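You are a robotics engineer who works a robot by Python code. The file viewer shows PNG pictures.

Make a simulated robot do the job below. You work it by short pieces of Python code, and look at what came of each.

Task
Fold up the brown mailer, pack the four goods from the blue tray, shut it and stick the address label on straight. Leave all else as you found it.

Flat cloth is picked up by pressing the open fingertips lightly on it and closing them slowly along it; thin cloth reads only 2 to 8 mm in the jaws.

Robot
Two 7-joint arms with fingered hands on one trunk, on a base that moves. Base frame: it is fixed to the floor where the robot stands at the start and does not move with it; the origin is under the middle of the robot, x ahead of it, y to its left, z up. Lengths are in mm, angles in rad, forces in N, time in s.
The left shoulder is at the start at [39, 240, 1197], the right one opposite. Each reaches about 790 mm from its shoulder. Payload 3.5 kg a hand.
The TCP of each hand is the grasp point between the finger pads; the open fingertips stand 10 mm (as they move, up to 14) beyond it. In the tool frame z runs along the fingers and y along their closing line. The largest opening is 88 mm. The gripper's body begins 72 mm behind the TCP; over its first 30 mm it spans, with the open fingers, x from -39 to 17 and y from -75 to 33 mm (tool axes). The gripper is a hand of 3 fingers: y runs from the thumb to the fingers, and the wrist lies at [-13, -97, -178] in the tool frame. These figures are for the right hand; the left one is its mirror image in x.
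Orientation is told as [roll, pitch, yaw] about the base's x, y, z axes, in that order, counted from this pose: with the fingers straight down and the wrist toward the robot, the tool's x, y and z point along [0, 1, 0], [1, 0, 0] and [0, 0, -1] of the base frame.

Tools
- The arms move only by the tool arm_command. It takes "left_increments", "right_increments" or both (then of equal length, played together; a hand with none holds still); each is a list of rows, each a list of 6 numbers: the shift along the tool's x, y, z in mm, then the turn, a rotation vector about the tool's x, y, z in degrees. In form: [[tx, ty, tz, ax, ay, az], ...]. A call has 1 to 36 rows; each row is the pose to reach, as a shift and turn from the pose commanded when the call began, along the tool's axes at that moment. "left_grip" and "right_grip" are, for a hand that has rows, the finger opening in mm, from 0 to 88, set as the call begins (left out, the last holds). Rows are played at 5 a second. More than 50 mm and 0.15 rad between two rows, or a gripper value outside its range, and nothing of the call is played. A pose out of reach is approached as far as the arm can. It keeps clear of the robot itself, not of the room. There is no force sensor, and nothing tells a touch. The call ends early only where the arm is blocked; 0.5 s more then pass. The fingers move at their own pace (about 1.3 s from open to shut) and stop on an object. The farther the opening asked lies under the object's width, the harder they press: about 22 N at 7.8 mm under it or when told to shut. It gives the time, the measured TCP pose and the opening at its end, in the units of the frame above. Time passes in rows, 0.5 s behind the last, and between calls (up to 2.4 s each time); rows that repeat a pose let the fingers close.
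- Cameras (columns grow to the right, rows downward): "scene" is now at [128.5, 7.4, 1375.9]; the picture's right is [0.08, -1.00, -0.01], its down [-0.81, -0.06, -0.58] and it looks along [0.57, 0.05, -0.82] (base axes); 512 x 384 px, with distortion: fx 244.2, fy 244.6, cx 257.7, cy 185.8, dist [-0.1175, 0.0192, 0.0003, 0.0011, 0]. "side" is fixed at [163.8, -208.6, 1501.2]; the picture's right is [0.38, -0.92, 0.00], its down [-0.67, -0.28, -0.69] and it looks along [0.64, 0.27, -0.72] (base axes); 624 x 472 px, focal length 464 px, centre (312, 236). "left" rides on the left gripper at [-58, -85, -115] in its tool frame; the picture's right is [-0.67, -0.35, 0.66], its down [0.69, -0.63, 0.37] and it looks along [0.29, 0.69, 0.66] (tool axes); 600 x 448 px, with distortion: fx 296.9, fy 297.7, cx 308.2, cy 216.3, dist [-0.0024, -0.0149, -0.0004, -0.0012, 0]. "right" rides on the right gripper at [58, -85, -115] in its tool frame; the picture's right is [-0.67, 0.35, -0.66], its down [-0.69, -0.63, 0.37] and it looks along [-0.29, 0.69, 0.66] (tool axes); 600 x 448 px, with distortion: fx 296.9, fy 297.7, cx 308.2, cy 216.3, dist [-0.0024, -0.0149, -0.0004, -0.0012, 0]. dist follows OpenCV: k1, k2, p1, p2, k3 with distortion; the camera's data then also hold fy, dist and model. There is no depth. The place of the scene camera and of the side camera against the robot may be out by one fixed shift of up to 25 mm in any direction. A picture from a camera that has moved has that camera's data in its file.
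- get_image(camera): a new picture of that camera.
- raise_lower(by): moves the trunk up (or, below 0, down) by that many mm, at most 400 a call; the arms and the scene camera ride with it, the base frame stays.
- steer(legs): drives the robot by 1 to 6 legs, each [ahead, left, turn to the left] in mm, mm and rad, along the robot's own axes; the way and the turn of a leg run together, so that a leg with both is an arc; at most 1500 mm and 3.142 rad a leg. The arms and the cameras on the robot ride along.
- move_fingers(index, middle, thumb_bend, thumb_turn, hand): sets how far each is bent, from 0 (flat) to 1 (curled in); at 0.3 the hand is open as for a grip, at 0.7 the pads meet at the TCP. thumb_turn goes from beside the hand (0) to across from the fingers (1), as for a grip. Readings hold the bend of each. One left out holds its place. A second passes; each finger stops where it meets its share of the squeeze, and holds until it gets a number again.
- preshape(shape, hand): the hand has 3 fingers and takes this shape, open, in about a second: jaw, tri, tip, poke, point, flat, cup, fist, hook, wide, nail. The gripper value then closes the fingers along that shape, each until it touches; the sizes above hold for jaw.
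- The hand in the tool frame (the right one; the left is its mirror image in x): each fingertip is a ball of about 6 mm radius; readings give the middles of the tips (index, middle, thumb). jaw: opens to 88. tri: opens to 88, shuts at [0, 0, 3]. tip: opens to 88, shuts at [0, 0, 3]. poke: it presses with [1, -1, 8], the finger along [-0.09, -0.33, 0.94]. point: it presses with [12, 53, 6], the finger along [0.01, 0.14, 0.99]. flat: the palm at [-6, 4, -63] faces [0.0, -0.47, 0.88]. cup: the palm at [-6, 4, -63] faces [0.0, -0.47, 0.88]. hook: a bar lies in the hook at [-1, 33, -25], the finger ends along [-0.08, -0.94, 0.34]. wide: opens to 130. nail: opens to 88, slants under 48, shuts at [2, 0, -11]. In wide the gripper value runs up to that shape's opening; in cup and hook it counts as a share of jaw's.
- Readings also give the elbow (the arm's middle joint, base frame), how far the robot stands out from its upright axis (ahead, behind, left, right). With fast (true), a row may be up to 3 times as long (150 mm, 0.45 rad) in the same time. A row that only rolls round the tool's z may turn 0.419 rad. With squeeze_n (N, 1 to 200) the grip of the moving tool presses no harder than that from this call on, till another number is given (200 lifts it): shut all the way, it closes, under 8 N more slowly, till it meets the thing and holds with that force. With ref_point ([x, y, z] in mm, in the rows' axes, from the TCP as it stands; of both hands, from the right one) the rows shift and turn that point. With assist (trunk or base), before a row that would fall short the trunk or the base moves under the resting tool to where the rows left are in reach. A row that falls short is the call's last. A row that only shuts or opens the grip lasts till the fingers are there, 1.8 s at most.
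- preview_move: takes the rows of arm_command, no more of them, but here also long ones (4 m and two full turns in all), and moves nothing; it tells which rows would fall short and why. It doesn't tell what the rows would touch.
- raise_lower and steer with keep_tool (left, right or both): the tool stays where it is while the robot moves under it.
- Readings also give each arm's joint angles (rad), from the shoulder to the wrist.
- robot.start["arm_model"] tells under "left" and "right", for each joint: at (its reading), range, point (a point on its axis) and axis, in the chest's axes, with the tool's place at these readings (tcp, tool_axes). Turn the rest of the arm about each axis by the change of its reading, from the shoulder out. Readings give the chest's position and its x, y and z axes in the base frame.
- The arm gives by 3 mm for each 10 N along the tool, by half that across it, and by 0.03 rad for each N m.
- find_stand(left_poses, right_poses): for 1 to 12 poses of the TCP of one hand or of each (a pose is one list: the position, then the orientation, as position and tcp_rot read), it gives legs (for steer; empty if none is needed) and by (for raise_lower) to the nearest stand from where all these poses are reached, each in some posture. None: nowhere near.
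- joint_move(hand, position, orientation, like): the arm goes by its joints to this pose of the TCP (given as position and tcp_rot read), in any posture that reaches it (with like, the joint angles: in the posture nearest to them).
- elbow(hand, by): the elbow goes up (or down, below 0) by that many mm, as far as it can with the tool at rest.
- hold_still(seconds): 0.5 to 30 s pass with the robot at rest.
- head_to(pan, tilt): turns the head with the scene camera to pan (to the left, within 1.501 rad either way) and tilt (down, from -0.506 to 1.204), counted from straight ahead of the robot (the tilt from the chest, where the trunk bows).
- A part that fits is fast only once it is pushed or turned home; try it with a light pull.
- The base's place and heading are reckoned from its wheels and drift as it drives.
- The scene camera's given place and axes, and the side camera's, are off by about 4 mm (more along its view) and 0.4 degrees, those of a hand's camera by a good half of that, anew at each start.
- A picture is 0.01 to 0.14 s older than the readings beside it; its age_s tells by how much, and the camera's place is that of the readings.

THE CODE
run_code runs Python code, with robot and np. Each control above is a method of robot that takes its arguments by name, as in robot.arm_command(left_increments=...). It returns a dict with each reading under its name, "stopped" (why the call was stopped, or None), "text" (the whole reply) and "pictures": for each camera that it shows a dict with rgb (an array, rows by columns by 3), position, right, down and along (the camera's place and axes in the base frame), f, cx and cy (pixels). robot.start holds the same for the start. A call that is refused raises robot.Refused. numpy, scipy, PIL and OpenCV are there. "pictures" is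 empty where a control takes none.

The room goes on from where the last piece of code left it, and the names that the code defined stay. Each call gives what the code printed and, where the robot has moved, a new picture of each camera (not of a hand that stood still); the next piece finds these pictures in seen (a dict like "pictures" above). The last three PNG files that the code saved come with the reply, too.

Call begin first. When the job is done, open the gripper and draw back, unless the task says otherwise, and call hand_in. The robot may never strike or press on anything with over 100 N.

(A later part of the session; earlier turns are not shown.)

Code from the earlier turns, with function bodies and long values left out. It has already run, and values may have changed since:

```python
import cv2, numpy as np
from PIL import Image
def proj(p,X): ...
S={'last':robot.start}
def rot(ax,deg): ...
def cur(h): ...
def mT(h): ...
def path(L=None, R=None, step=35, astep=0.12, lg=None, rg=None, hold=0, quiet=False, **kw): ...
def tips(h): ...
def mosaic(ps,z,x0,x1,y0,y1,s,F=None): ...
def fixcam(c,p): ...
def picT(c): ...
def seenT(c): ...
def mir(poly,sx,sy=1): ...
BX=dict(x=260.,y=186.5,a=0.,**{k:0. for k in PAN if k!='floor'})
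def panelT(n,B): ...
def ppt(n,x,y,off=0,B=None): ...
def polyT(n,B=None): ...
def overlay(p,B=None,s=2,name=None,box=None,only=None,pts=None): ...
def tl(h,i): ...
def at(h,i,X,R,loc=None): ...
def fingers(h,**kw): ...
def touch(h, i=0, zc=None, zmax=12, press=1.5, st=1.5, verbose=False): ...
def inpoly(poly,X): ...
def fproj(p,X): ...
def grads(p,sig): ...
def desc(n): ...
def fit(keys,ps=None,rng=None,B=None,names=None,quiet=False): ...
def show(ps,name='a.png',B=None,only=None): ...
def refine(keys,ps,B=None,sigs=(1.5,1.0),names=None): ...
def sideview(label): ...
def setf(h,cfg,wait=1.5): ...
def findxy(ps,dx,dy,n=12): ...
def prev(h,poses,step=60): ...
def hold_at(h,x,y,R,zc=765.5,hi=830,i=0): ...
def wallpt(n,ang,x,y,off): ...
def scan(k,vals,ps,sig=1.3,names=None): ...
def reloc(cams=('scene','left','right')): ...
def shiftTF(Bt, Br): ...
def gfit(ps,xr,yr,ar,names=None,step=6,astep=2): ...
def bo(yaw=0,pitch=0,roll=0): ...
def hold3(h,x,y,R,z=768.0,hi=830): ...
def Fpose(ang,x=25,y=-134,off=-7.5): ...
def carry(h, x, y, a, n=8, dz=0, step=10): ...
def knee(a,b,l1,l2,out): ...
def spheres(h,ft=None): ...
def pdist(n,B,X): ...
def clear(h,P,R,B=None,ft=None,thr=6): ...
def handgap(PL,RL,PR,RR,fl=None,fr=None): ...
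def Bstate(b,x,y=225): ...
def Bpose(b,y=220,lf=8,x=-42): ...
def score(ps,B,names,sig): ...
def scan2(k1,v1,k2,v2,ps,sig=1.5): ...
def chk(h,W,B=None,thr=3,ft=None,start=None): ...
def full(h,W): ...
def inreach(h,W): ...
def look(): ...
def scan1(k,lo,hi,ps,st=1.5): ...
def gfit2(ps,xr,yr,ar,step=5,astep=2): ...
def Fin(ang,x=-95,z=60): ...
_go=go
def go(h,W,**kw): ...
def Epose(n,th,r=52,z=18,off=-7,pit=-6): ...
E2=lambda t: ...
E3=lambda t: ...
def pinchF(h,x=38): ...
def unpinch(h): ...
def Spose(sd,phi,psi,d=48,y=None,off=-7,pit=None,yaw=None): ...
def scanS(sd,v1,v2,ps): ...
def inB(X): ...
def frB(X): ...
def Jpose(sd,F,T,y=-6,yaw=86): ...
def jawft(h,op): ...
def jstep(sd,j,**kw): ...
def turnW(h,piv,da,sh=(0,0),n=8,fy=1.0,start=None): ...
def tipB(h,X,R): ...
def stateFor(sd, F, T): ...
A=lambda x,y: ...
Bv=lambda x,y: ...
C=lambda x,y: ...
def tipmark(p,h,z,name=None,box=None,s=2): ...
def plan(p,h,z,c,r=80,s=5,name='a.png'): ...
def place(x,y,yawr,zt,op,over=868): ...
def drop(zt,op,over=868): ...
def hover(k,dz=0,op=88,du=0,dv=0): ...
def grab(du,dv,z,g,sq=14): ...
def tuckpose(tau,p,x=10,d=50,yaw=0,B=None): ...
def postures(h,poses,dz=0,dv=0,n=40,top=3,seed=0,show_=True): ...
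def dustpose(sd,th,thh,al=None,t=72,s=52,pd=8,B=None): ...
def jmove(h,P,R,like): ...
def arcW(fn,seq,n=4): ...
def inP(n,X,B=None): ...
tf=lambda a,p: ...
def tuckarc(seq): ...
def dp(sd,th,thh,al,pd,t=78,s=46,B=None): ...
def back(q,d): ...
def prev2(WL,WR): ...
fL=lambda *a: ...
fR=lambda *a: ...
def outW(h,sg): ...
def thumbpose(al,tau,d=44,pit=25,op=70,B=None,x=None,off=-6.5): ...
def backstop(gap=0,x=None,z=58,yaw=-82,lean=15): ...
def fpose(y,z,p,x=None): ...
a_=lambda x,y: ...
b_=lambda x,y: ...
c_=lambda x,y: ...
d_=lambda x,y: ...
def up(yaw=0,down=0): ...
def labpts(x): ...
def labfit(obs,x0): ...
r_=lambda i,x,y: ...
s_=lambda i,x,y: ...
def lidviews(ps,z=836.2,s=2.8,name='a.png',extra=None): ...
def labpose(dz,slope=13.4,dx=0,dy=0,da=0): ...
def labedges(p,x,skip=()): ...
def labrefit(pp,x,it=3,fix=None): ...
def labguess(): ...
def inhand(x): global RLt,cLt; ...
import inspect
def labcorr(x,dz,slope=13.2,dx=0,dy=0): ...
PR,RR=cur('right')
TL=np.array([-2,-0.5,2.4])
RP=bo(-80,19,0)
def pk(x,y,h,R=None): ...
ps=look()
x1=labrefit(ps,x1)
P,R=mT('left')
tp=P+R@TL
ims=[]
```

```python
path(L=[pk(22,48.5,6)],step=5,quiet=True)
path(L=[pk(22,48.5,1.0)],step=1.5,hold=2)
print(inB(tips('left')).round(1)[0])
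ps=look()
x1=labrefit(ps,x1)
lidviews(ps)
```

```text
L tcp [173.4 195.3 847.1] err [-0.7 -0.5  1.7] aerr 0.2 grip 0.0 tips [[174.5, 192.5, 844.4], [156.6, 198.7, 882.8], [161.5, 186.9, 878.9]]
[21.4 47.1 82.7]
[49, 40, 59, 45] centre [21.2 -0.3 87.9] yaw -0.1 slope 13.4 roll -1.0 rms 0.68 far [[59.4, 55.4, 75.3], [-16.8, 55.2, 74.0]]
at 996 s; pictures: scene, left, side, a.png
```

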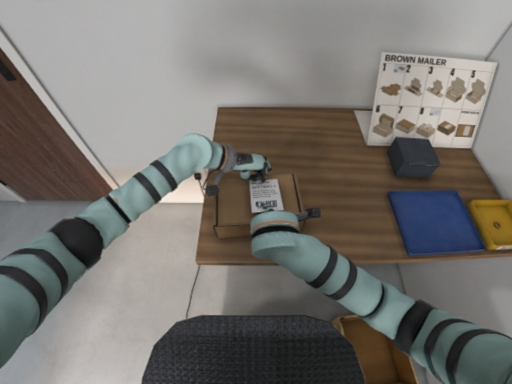

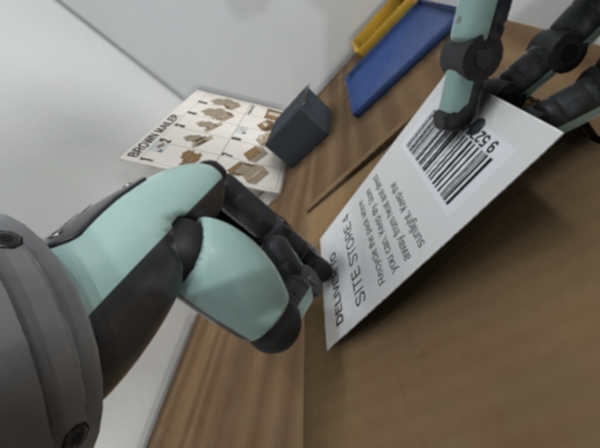

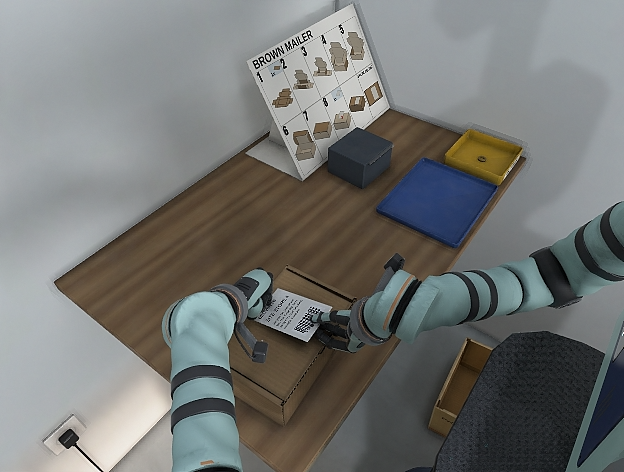

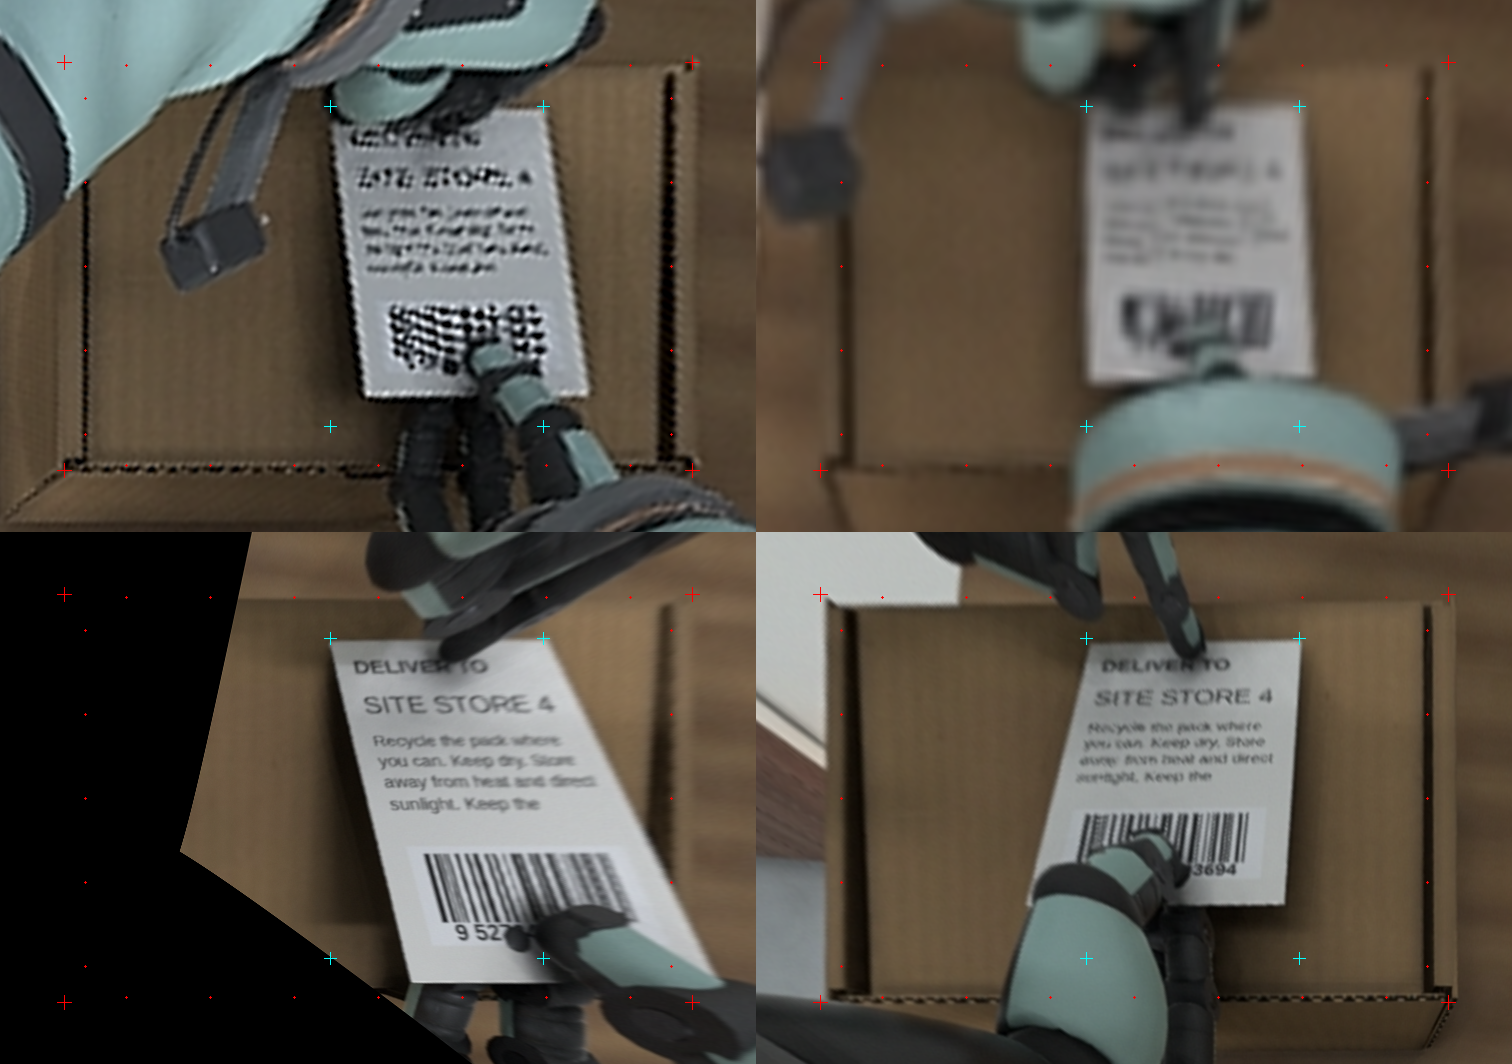

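```python
path(L=[pk(22,48.5,-1.2)],step=1.2,hold=1)
print(S['last']['right_bend'])
fingers('right',thumb_bend=0.5)
ps=look()
x1=labrefit(ps,x1)
lidviews(ps)
print(inB(tips('right')).round(1),inB(tips('left')).round(1)[0])
```

```text
L tcp [172.5 195.8 846.2] err [-1.7 -0.   3. ] aerr 0.3 grip 0.0 tips [[173.6, 193.0, 843.5], [155.6, 199.3, 881.9], [160.5, 187.4, 878.0]]
[0.71, 0.71, 0.7, 1.0]
right [0.7, 0.7, 0.54, 1.0] [[3.9, 3.4, 3.4], [-9.1, 3.6, 2.9], [-3.2, -28.3, 3.5]]
[47, 40, 61, 36] centre [21.2 -0.1 88.7] yaw 0.0 slope 15.2 roll -0.2 rms 0.69 far [[59.2, 55.1, 73.8], [-17.0, 54.9, 73.6]]
[[ 26.8 -45.7  94.9]
 [ 13.8 -46.1  95.5]
 [ 21.3 -34.8 125. ]] [20.6 47.9 81.9]
at 998 s; pictures: scene, right, side, a.png
```

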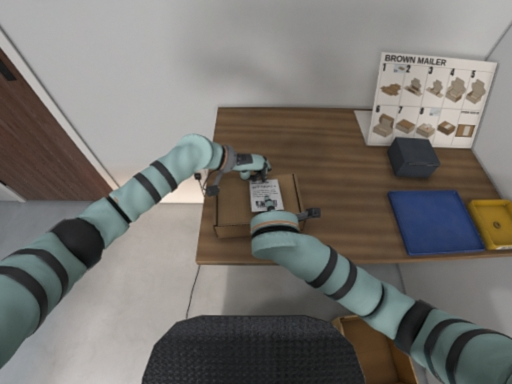

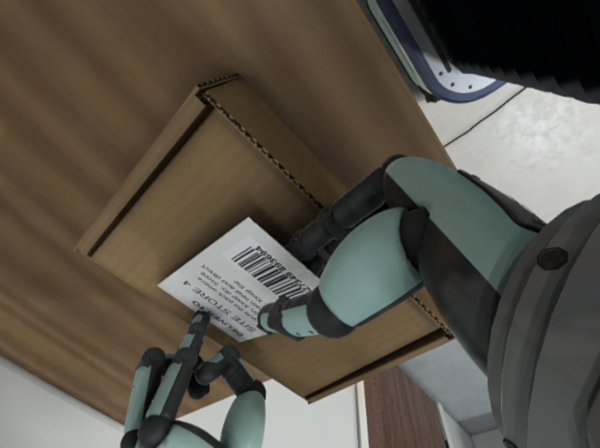

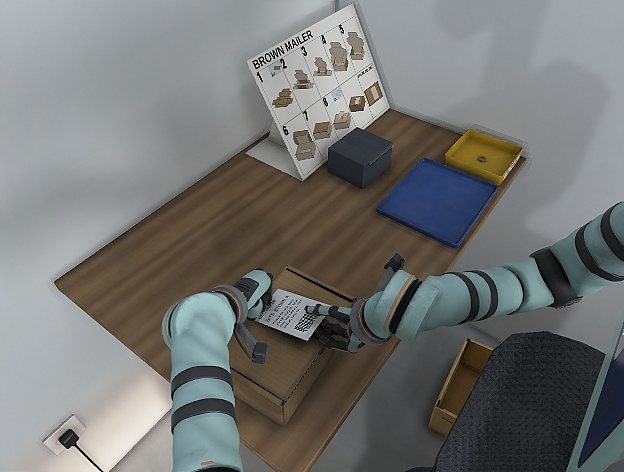

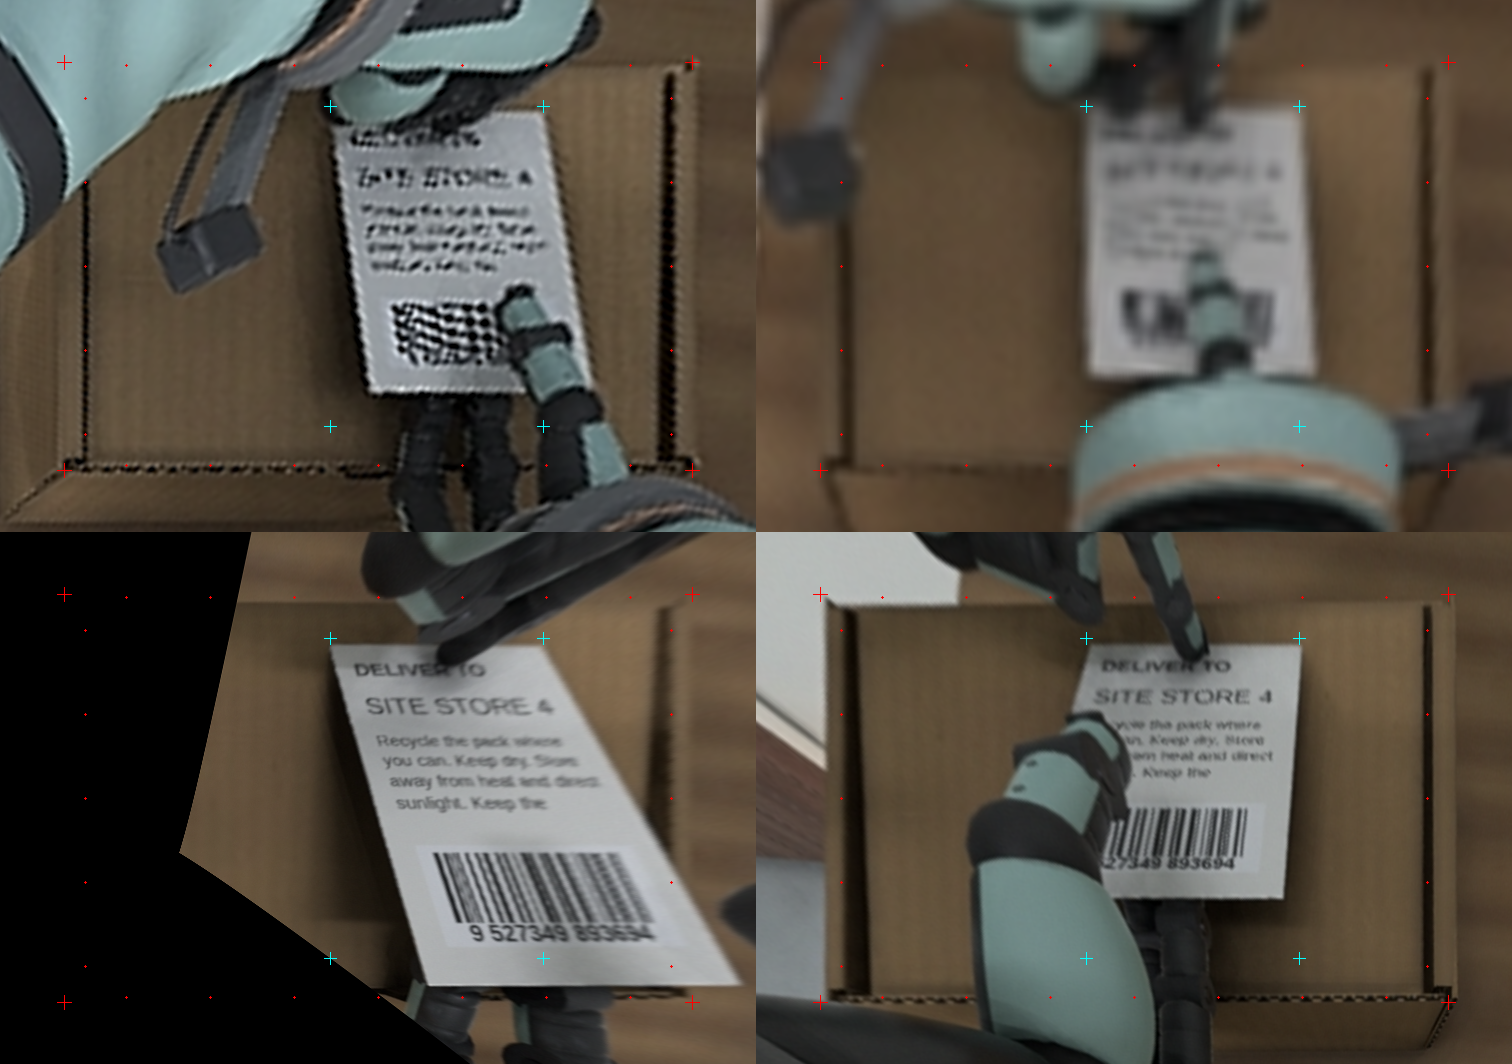

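```python
P,R=cur('right'); ey=rot('z',BX['a'])@np.array([0,1.,0])
path(R=[(P-9*ey,R)],step=1.5,hold=1)
ps=look()
x1=labrefit(ps,x1)
lidviews(ps)
print(inB(tips('right')).round(1),inB(tips('left')).round(1)[0])
```

```text
R tcp [183.7  91.8 861.2] err [-0.2  1.8  0.1] aerr 0.2 grip 16.2 tips [[187.2, 94.0, 856.7], [174.3, 92.6, 857.3], [180.8, 104.6, 886.7]]
[50, 51, 61, 44] centre [21.  -1.9 87.6] yaw 0.8 slope 14.2 roll -0.2 rms 0.85 far [[58.3, 54.0, 73.6], [-17.9, 52.9, 73.4]]
[[ 25.9 -52.1  95. ]
 [ 12.9 -52.4  95.6]
 [ 20.4 -41.1 125. ]] [19.8 48.4 81.4]
at 1000 s; pictures: scene, right, side, a.png
```

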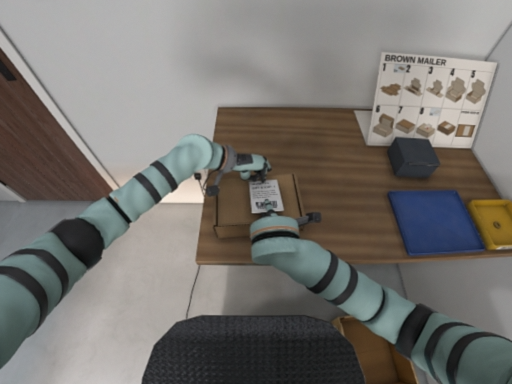

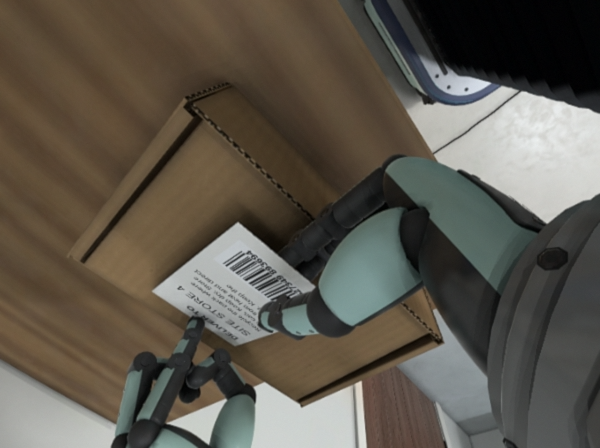

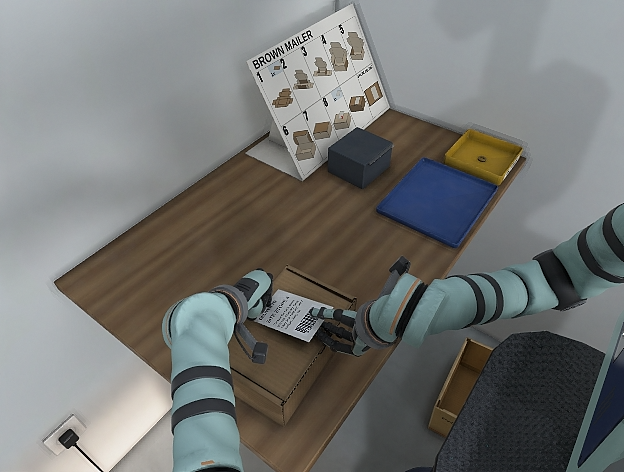

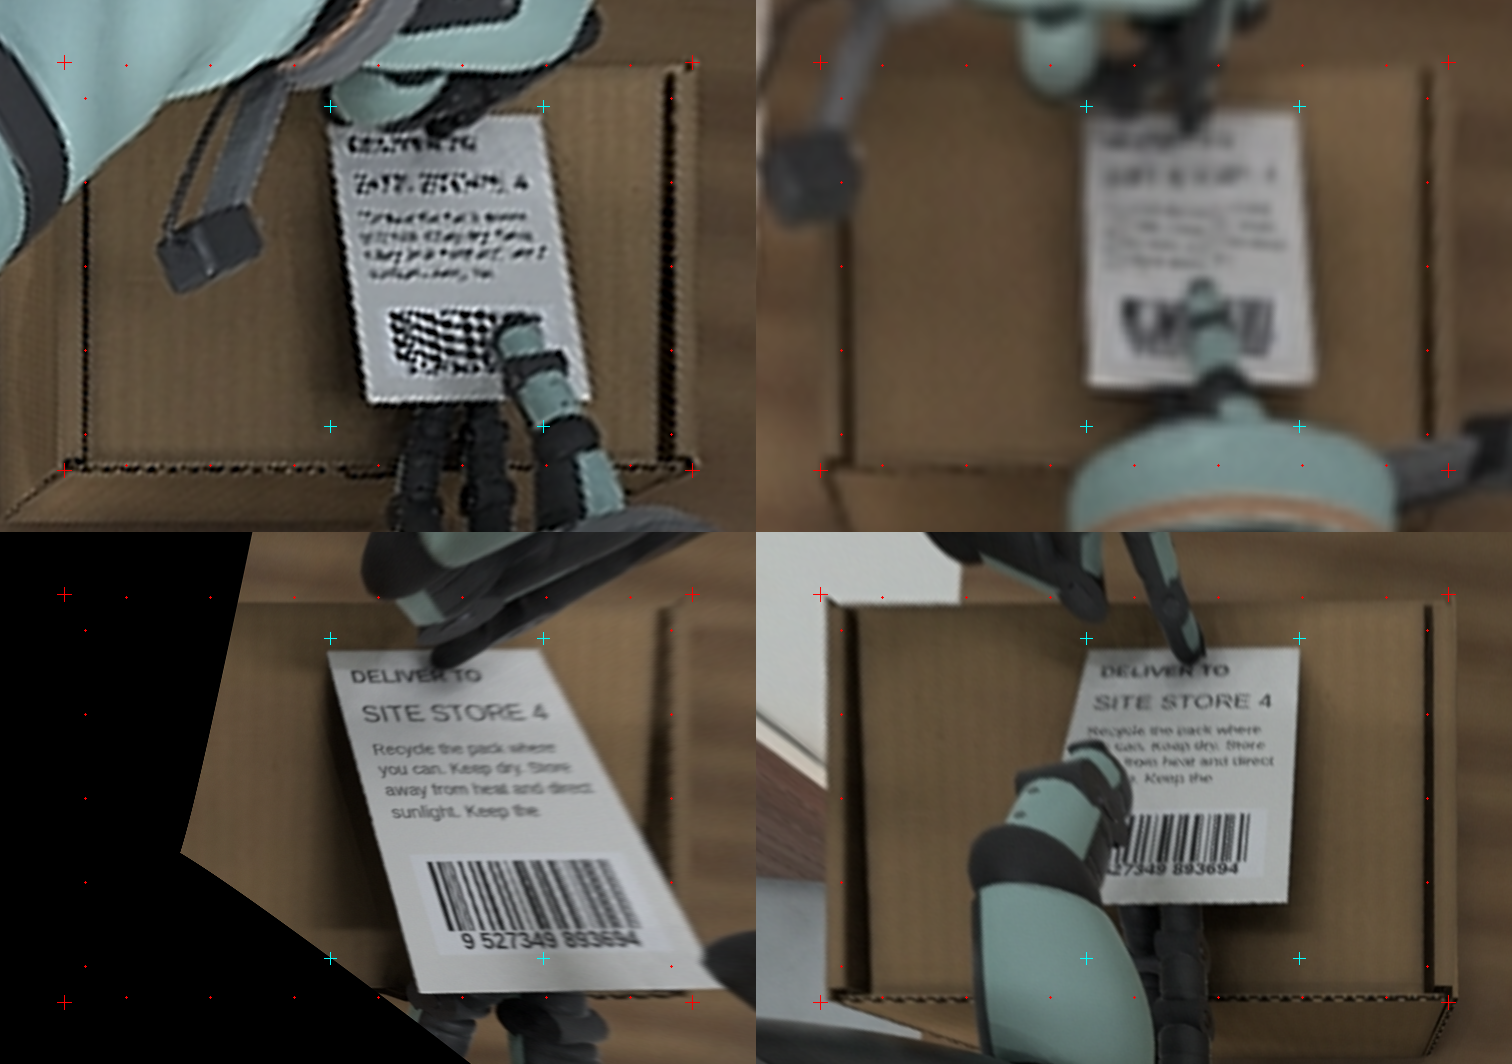

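```python
ex=rot('z',BX['a'])@np.array([1.,0,0])
P,R=cur('right')
path(L=[pk(22.6,50.5,-1.4)],R=[(P-0.8*ex+1.0*ey,R)],step=0.7,hold=2)
ps=look()
x1=labrefit(ps,x1)
for p in ps: pass
lidviews(ps)
print(inB(tips('right')).round(1),inB(tips('left')).round(1)[0])
```

```text
L tcp [172.9 196.2 844.5] err [-1.7 -1.6  1.5] aerr 0.3 grip 0.0 tips [[171.9, 194.0, 841.4], [155.9, 199.6, 880.1], [161.1, 187.7, 876.0]]
R tcp [183.8  91.  862.2] err [0.7 0.  1.1] aerr 0.2 grip 16.2 tips [[187.3, 93.2, 857.7], [174.4, 91.8, 858.3], [180.9, 103.7, 887.8]]
[50, 51, 68, 41] centre [21.4 -2.1 89. ] yaw 0.8 slope 14.8 roll -0.3 rms 0.90 far [[58.8, 53.8, 74.7], [-17.4, 52.6, 74.3]]
[[ 25.9 -52.9  96. ]
 [ 12.9 -53.2  96.6]
 [ 20.4 -41.9 126.1]] [18.9 48.8 79.7]
at 1002 s; pictures: scene, side, a.png
```

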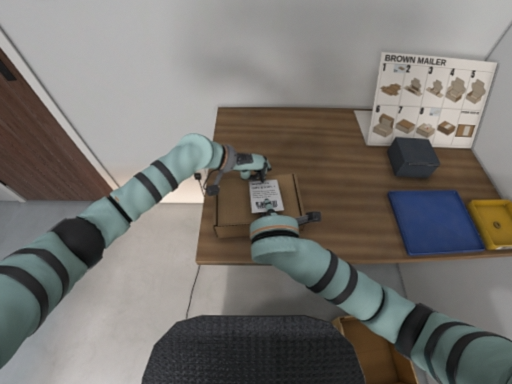

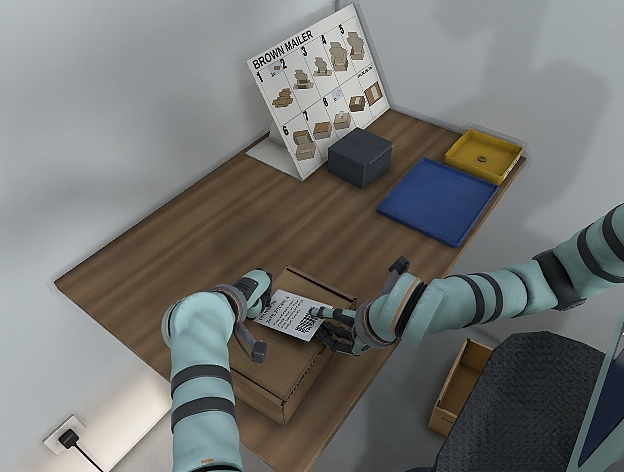

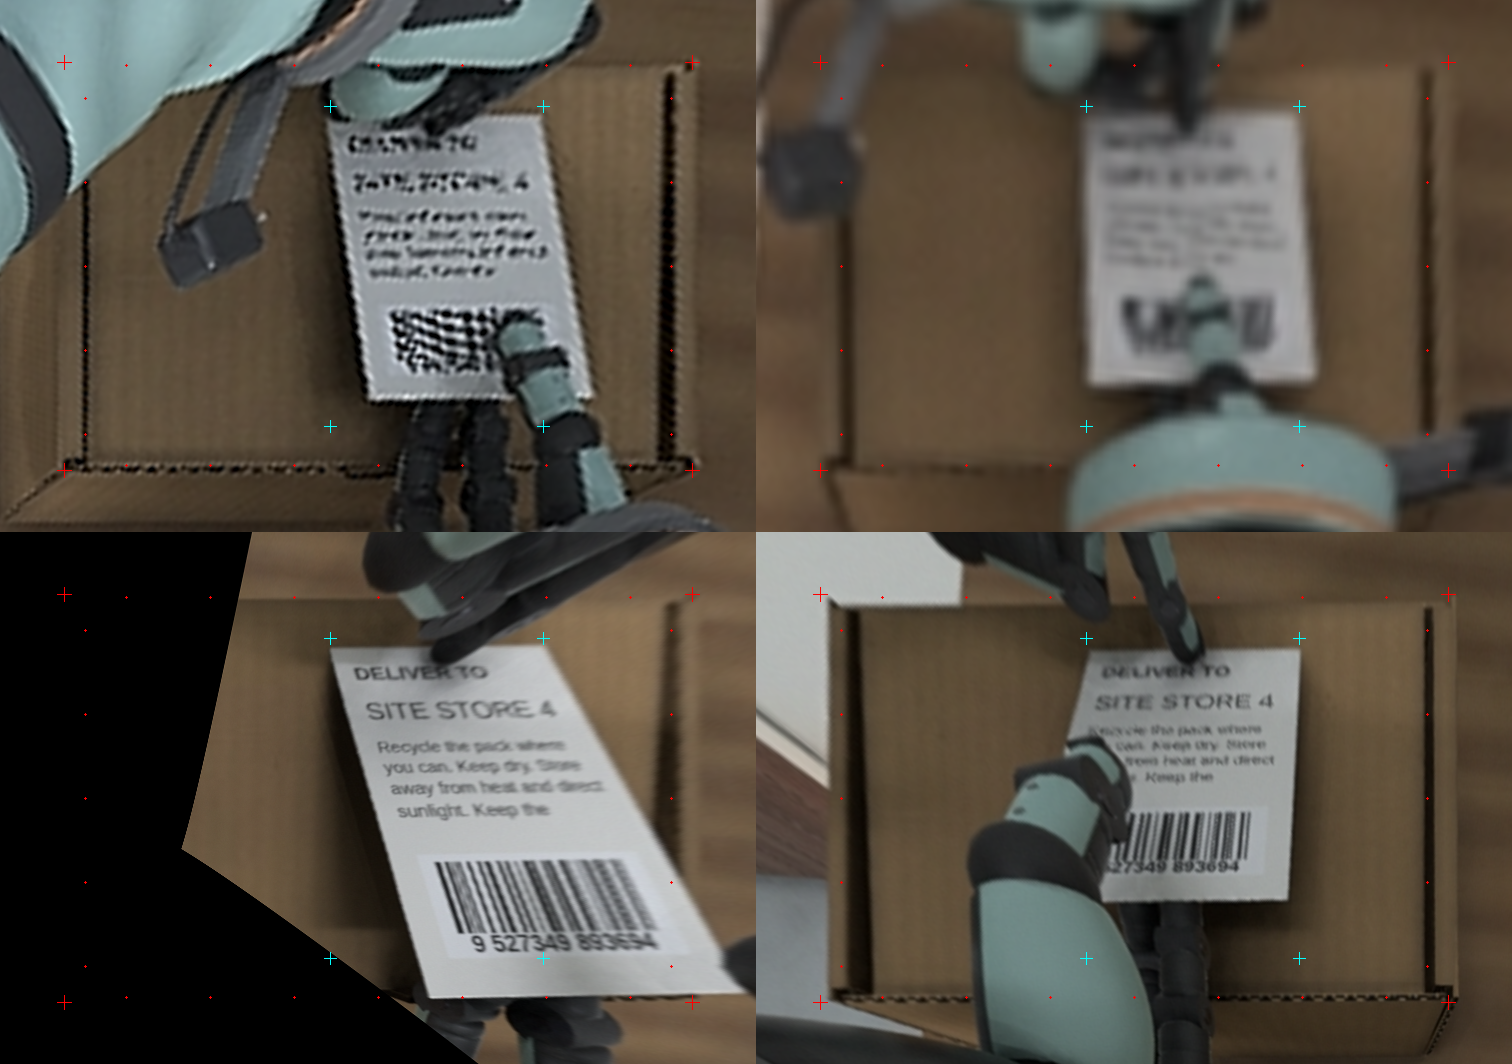

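```python
P,R=cur('right')
path(R=[(P-1.0*ex-10*ey-[0,0,1],R),(P-1.0*ex-26*ey-[0,0,1],R)],step=1.5,hold=2)
ps=look()
x2=np.r_[frB([21,-4,74.6]),BX['a']+0.8,0,0]
x2=labrefit(ps,x2)
lidviews(ps)
print(inB(tips('right')).round(1),inB(tips('left')).round(1)[0])
```

```text
R tcp [184.5  66.3 859.5] err [ 0.3  1.4 -0.6] aerr 0.2 grip 17.8 tips [[187.0, 67.8, 855.7], [175.1, 67.2, 855.6], [181.7, 78.8, 886.2]]
[57, 55, 63, 54] centre [21.7 -4.6 73.2] yaw 0.6 slope -1.2 roll -0.1 rms 0.84 far [[59.2, 53.0, 74.4], [-17.0, 52.1, 74.3]]
[[ 23.5 -78.2  94. ]
 [ 11.6 -77.8  93.9]
 [ 19.1 -66.8 124.5]] [23.3 50.2 78.5]
at 1006 s; pictures: scene, right, side, a.png
```

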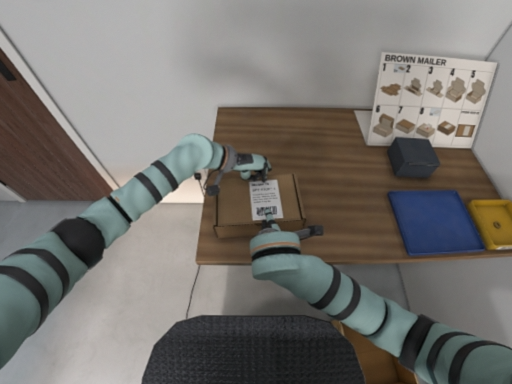

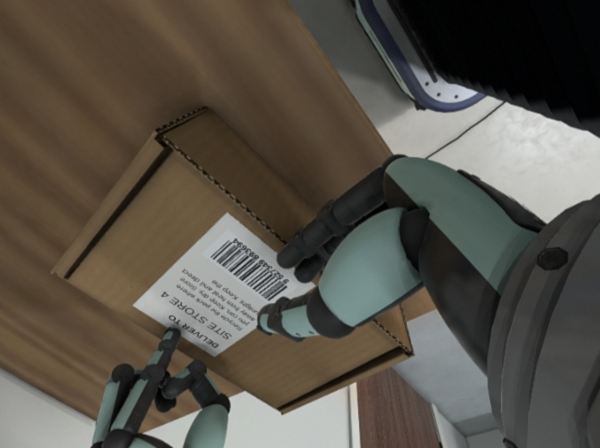

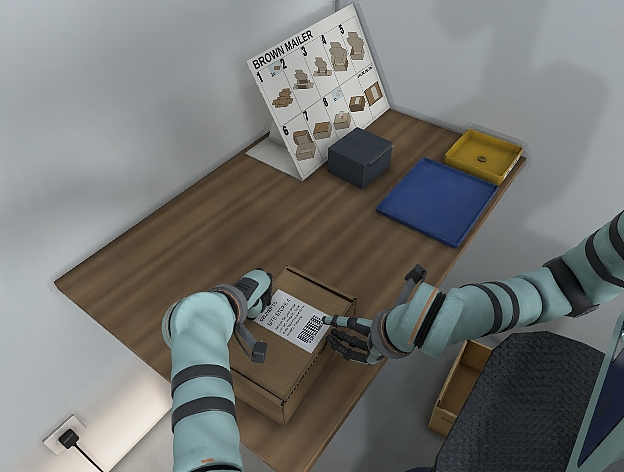

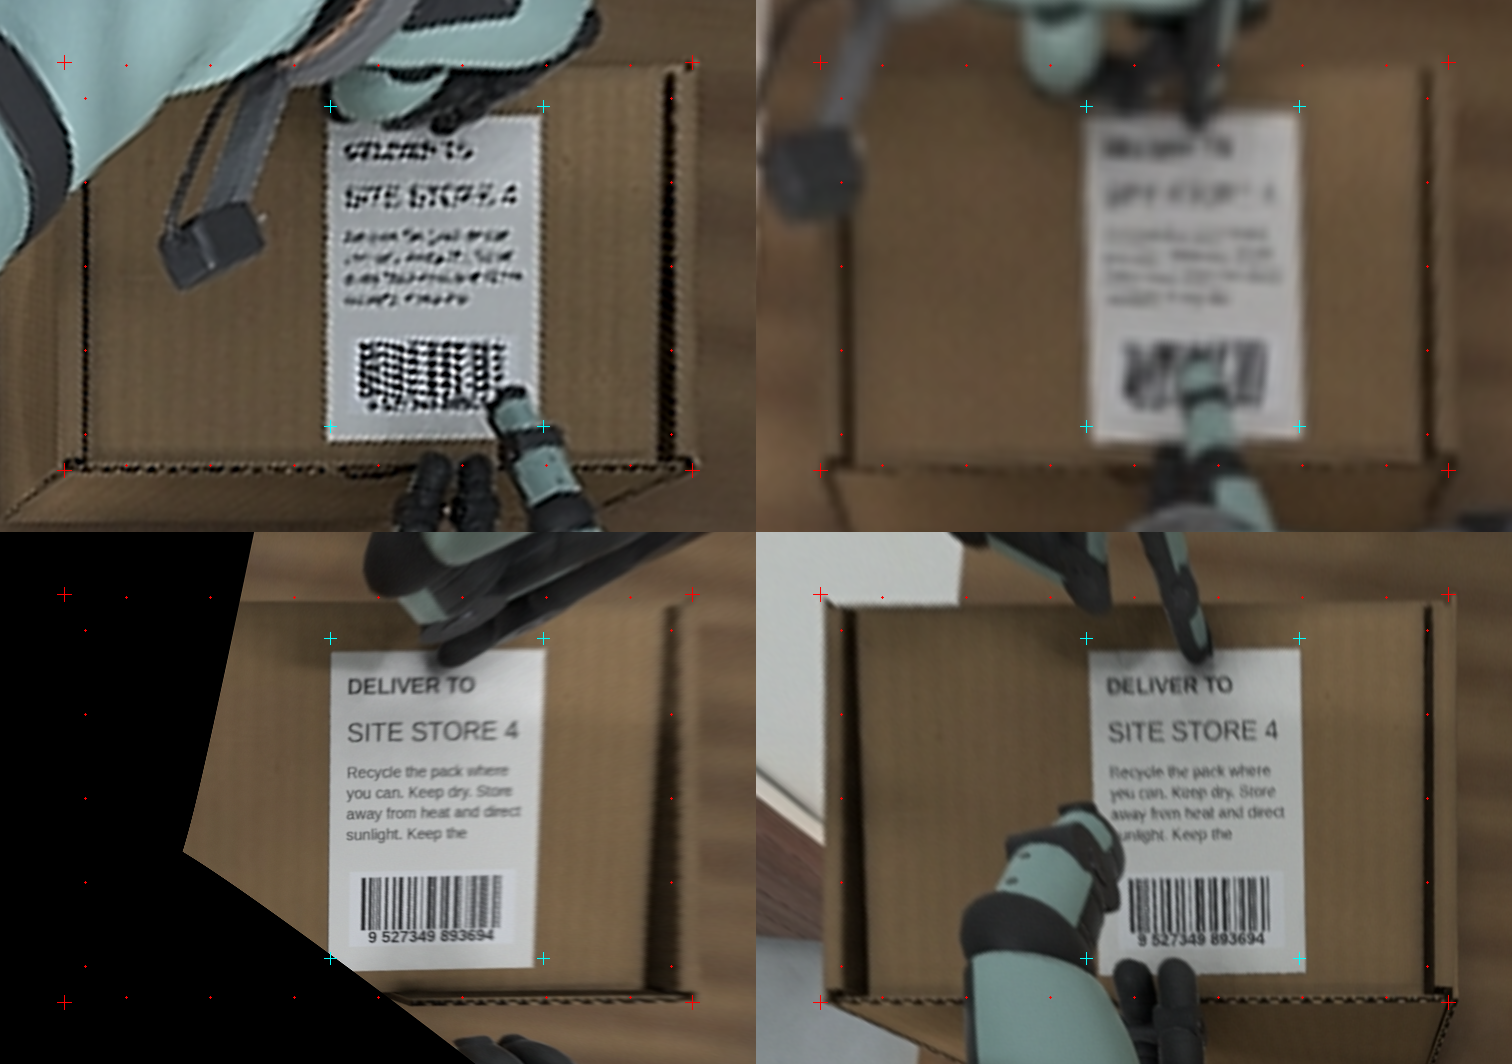

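```python
P,R=cur('right')
print(S['last']['right_joints'] if 'right_joints' in S['last'] else [k for k in S['last'].keys()])
go('right',[(P+[10,0,45],R),(P+[150,20,90],R)],step=25)
path(L=[pk(22.6,50.5,15)],step=4,hold=1)
ps=look()
x2=labrefit(ps[:3],x2)
lidviews(ps)
```

```text
['stopped', 'text', 'clock', 'left_position', 'left_tcp_rot', 'left_grip_width', 'left_shape', 'left_bend', 'left_fingertips', 'left_joint angles', 'left_elbow', 'right_position', 'right_tcp_rot', 'right_grip_width', 'right_shape', 'right_bend', 'right_fingertips', 'right_joint angles', 'right_elbow', "right joints allow a turn about the tool's z of", 'trunk travel left (down, up)', 'robot x, y, heading', 'stands out', 'chest position', 'chest axes', 'head pan, tilt', 'pictures']
R tcp [334.3  83.2 950.4] err [ 0.2 -1.7  0.3] aerr 0.1 grip 17.8 tips [[336.9, 84.7, 946.6], [325.0, 84.0, 946.5], [331.6, 95.7, 977.1]]
L tcp [173.2 196.3 860. ] err [-1.4 -1.6  0.6] aerr 0.4 grip 0.0 tips [[175.6, 195.0, 856.6], [156.4, 199.7, 895.7], [160.9, 187.5, 892.0]]
[71, 71, 68] centre [20.9 -3.4 73.1] yaw 1.2 slope -2.2 roll 0.1 rms 0.23 far [[57.8, 54.4, 75.3], [-18.4, 52.9, 75.3]]
at 1009 s; pictures: scene, right, left, side, a.png
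```

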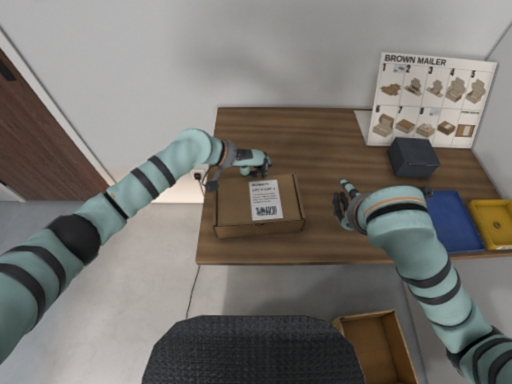

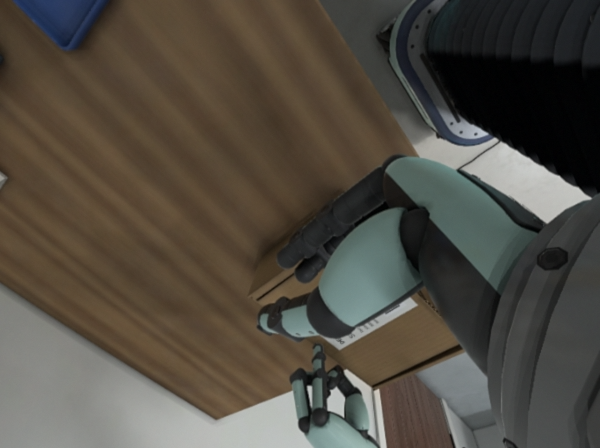

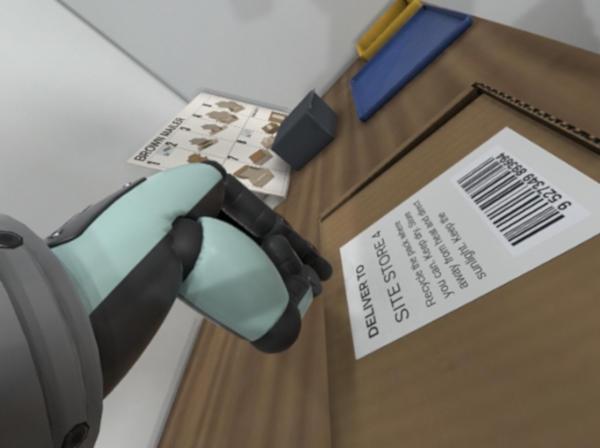

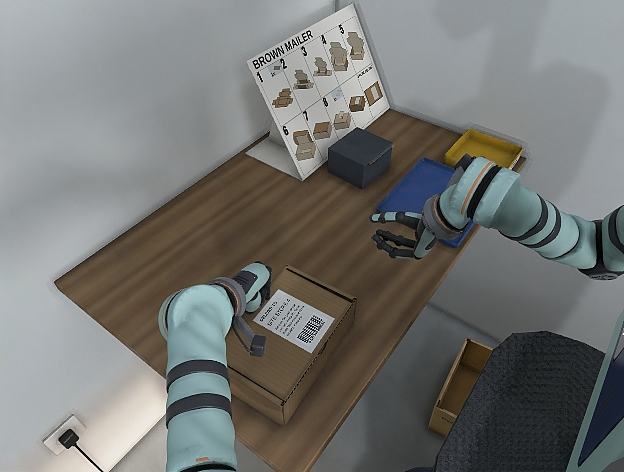

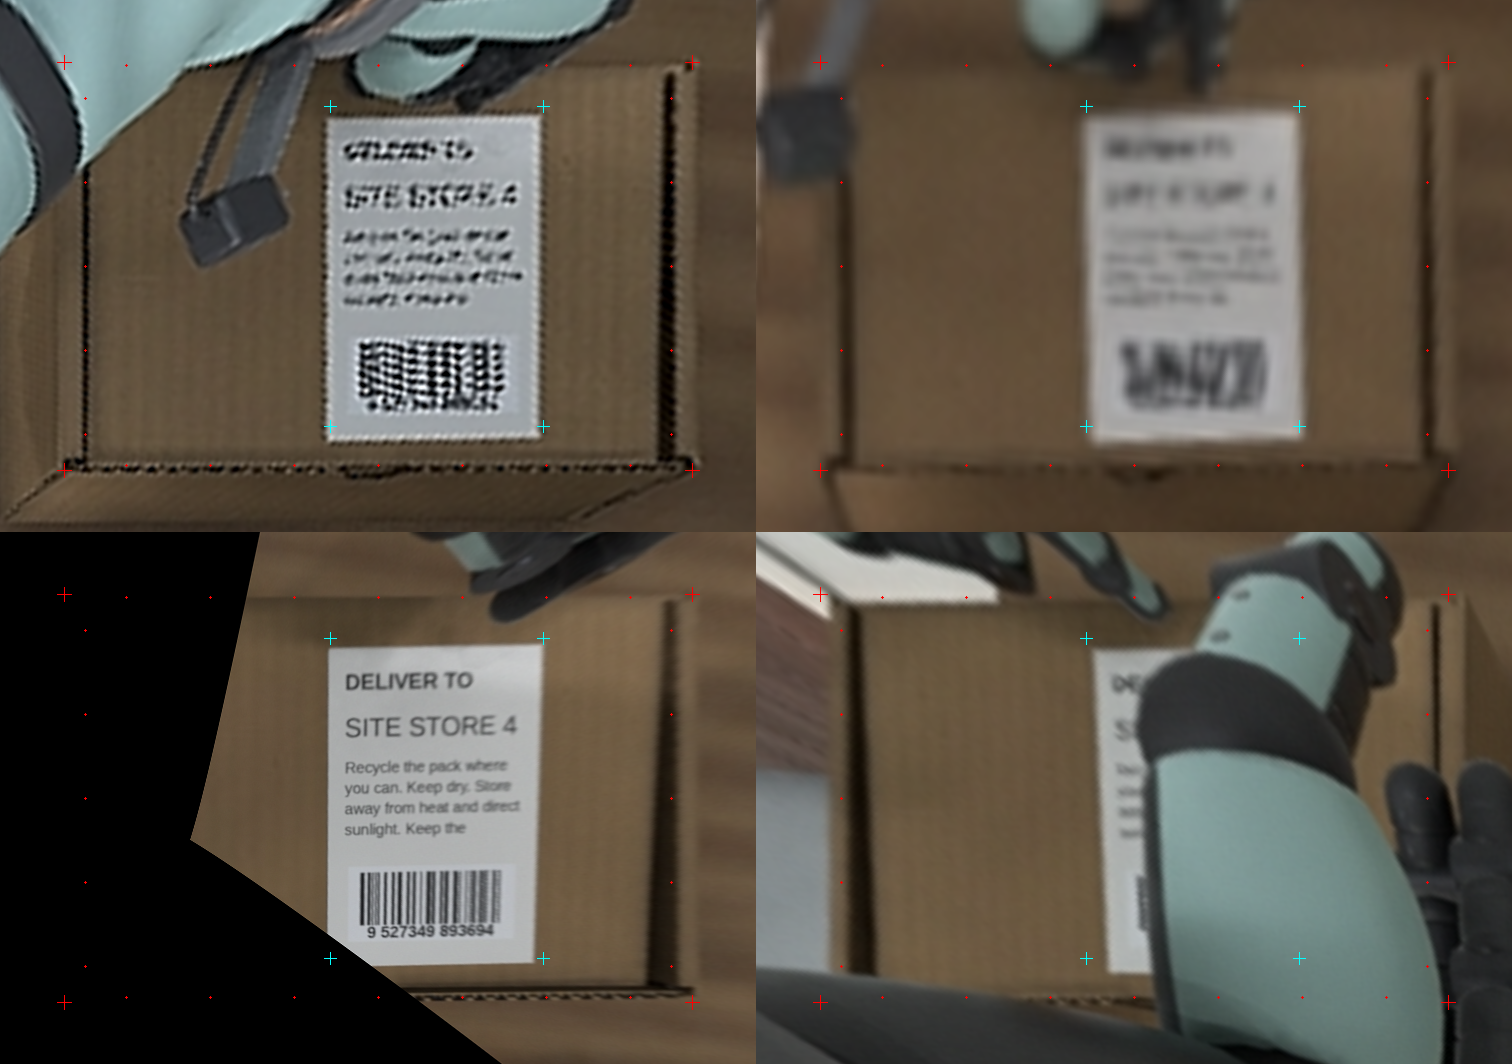

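```python
zl=lambda y: 75.0-(53.5-y)*np.tan(np.radians(2.2))-74.3
path(L=[pk(21,20,15)],step=15,quiet=True)
path(L=[pk(21,20,zl(20)+3)],step=5,hold=1)
for o in (0,1.5,3):
    path(L=[pk(21,20,zl(20)-o)],step=1.5,hold=2)
    ps=look(); x2=labrefit(ps[:3],x2); print(o,inB(tips('left')).round(1)[0])
lidviews(ps)
```

```text
L tcp [174.3 167.5 848.7] err [-1.3  0.2  1.9] aerr 0.3 grip 0.0 tips [[176.7, 166.3, 845.3], [157.4, 171.0, 884.4], [162.0, 158.7, 880.7]]
L tcp [174.2 167.1 844.4] err [-1.4 -0.2  0.6] aerr 0.2 grip 0.0 tips [[176.6, 165.8, 841.0], [157.3, 170.5, 880.1], [161.9, 158.2, 876.4]]
[55, 53, 47] centre [20.8 -4.1 74.3] yaw 1.0 slope -1.9 roll 0.3 rms 0.48 far [[57.9, 53.7, 76.0], [-18.3, 52.3, 76.4]]
0 [21.3 20.4 79.3]
L tcp [174.5 167.3 843.7] err [-1.  -0.1  1.4] aerr 0.2 grip 0.0 tips [[177.0, 166.0, 840.3], [157.7, 170.7, 879.4], [162.3, 158.4, 875.7]]
[53, 54, 47] centre [21.3 -3.1 73.1] yaw 1.1 slope -2.0 roll -0.1 rms 0.51 far [[58.3, 54.7, 75.2], [-17.9, 53.3, 75.1]]
1.5 [21.6 20.5 78.6]
L tcp [174.7 167.6 841.6] err [-0.9  0.3  0.8] aerr 0.3 grip 0.0 tips [[177.1, 166.4, 838.2], [157.7, 171.1, 877.3], [162.3, 158.8, 873.5]]
[52, 51, 47] centre [21.3 -3.  72.9] yaw 1.1 slope -1.9 roll -0.1 rms 0.50 far [[58.2, 54.8, 74.9], [-17.9, 53.3, 74.7]]
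3 [21.8 20.8 76.5]
at 1013 s; pictures: scene, left, side, a.png
```

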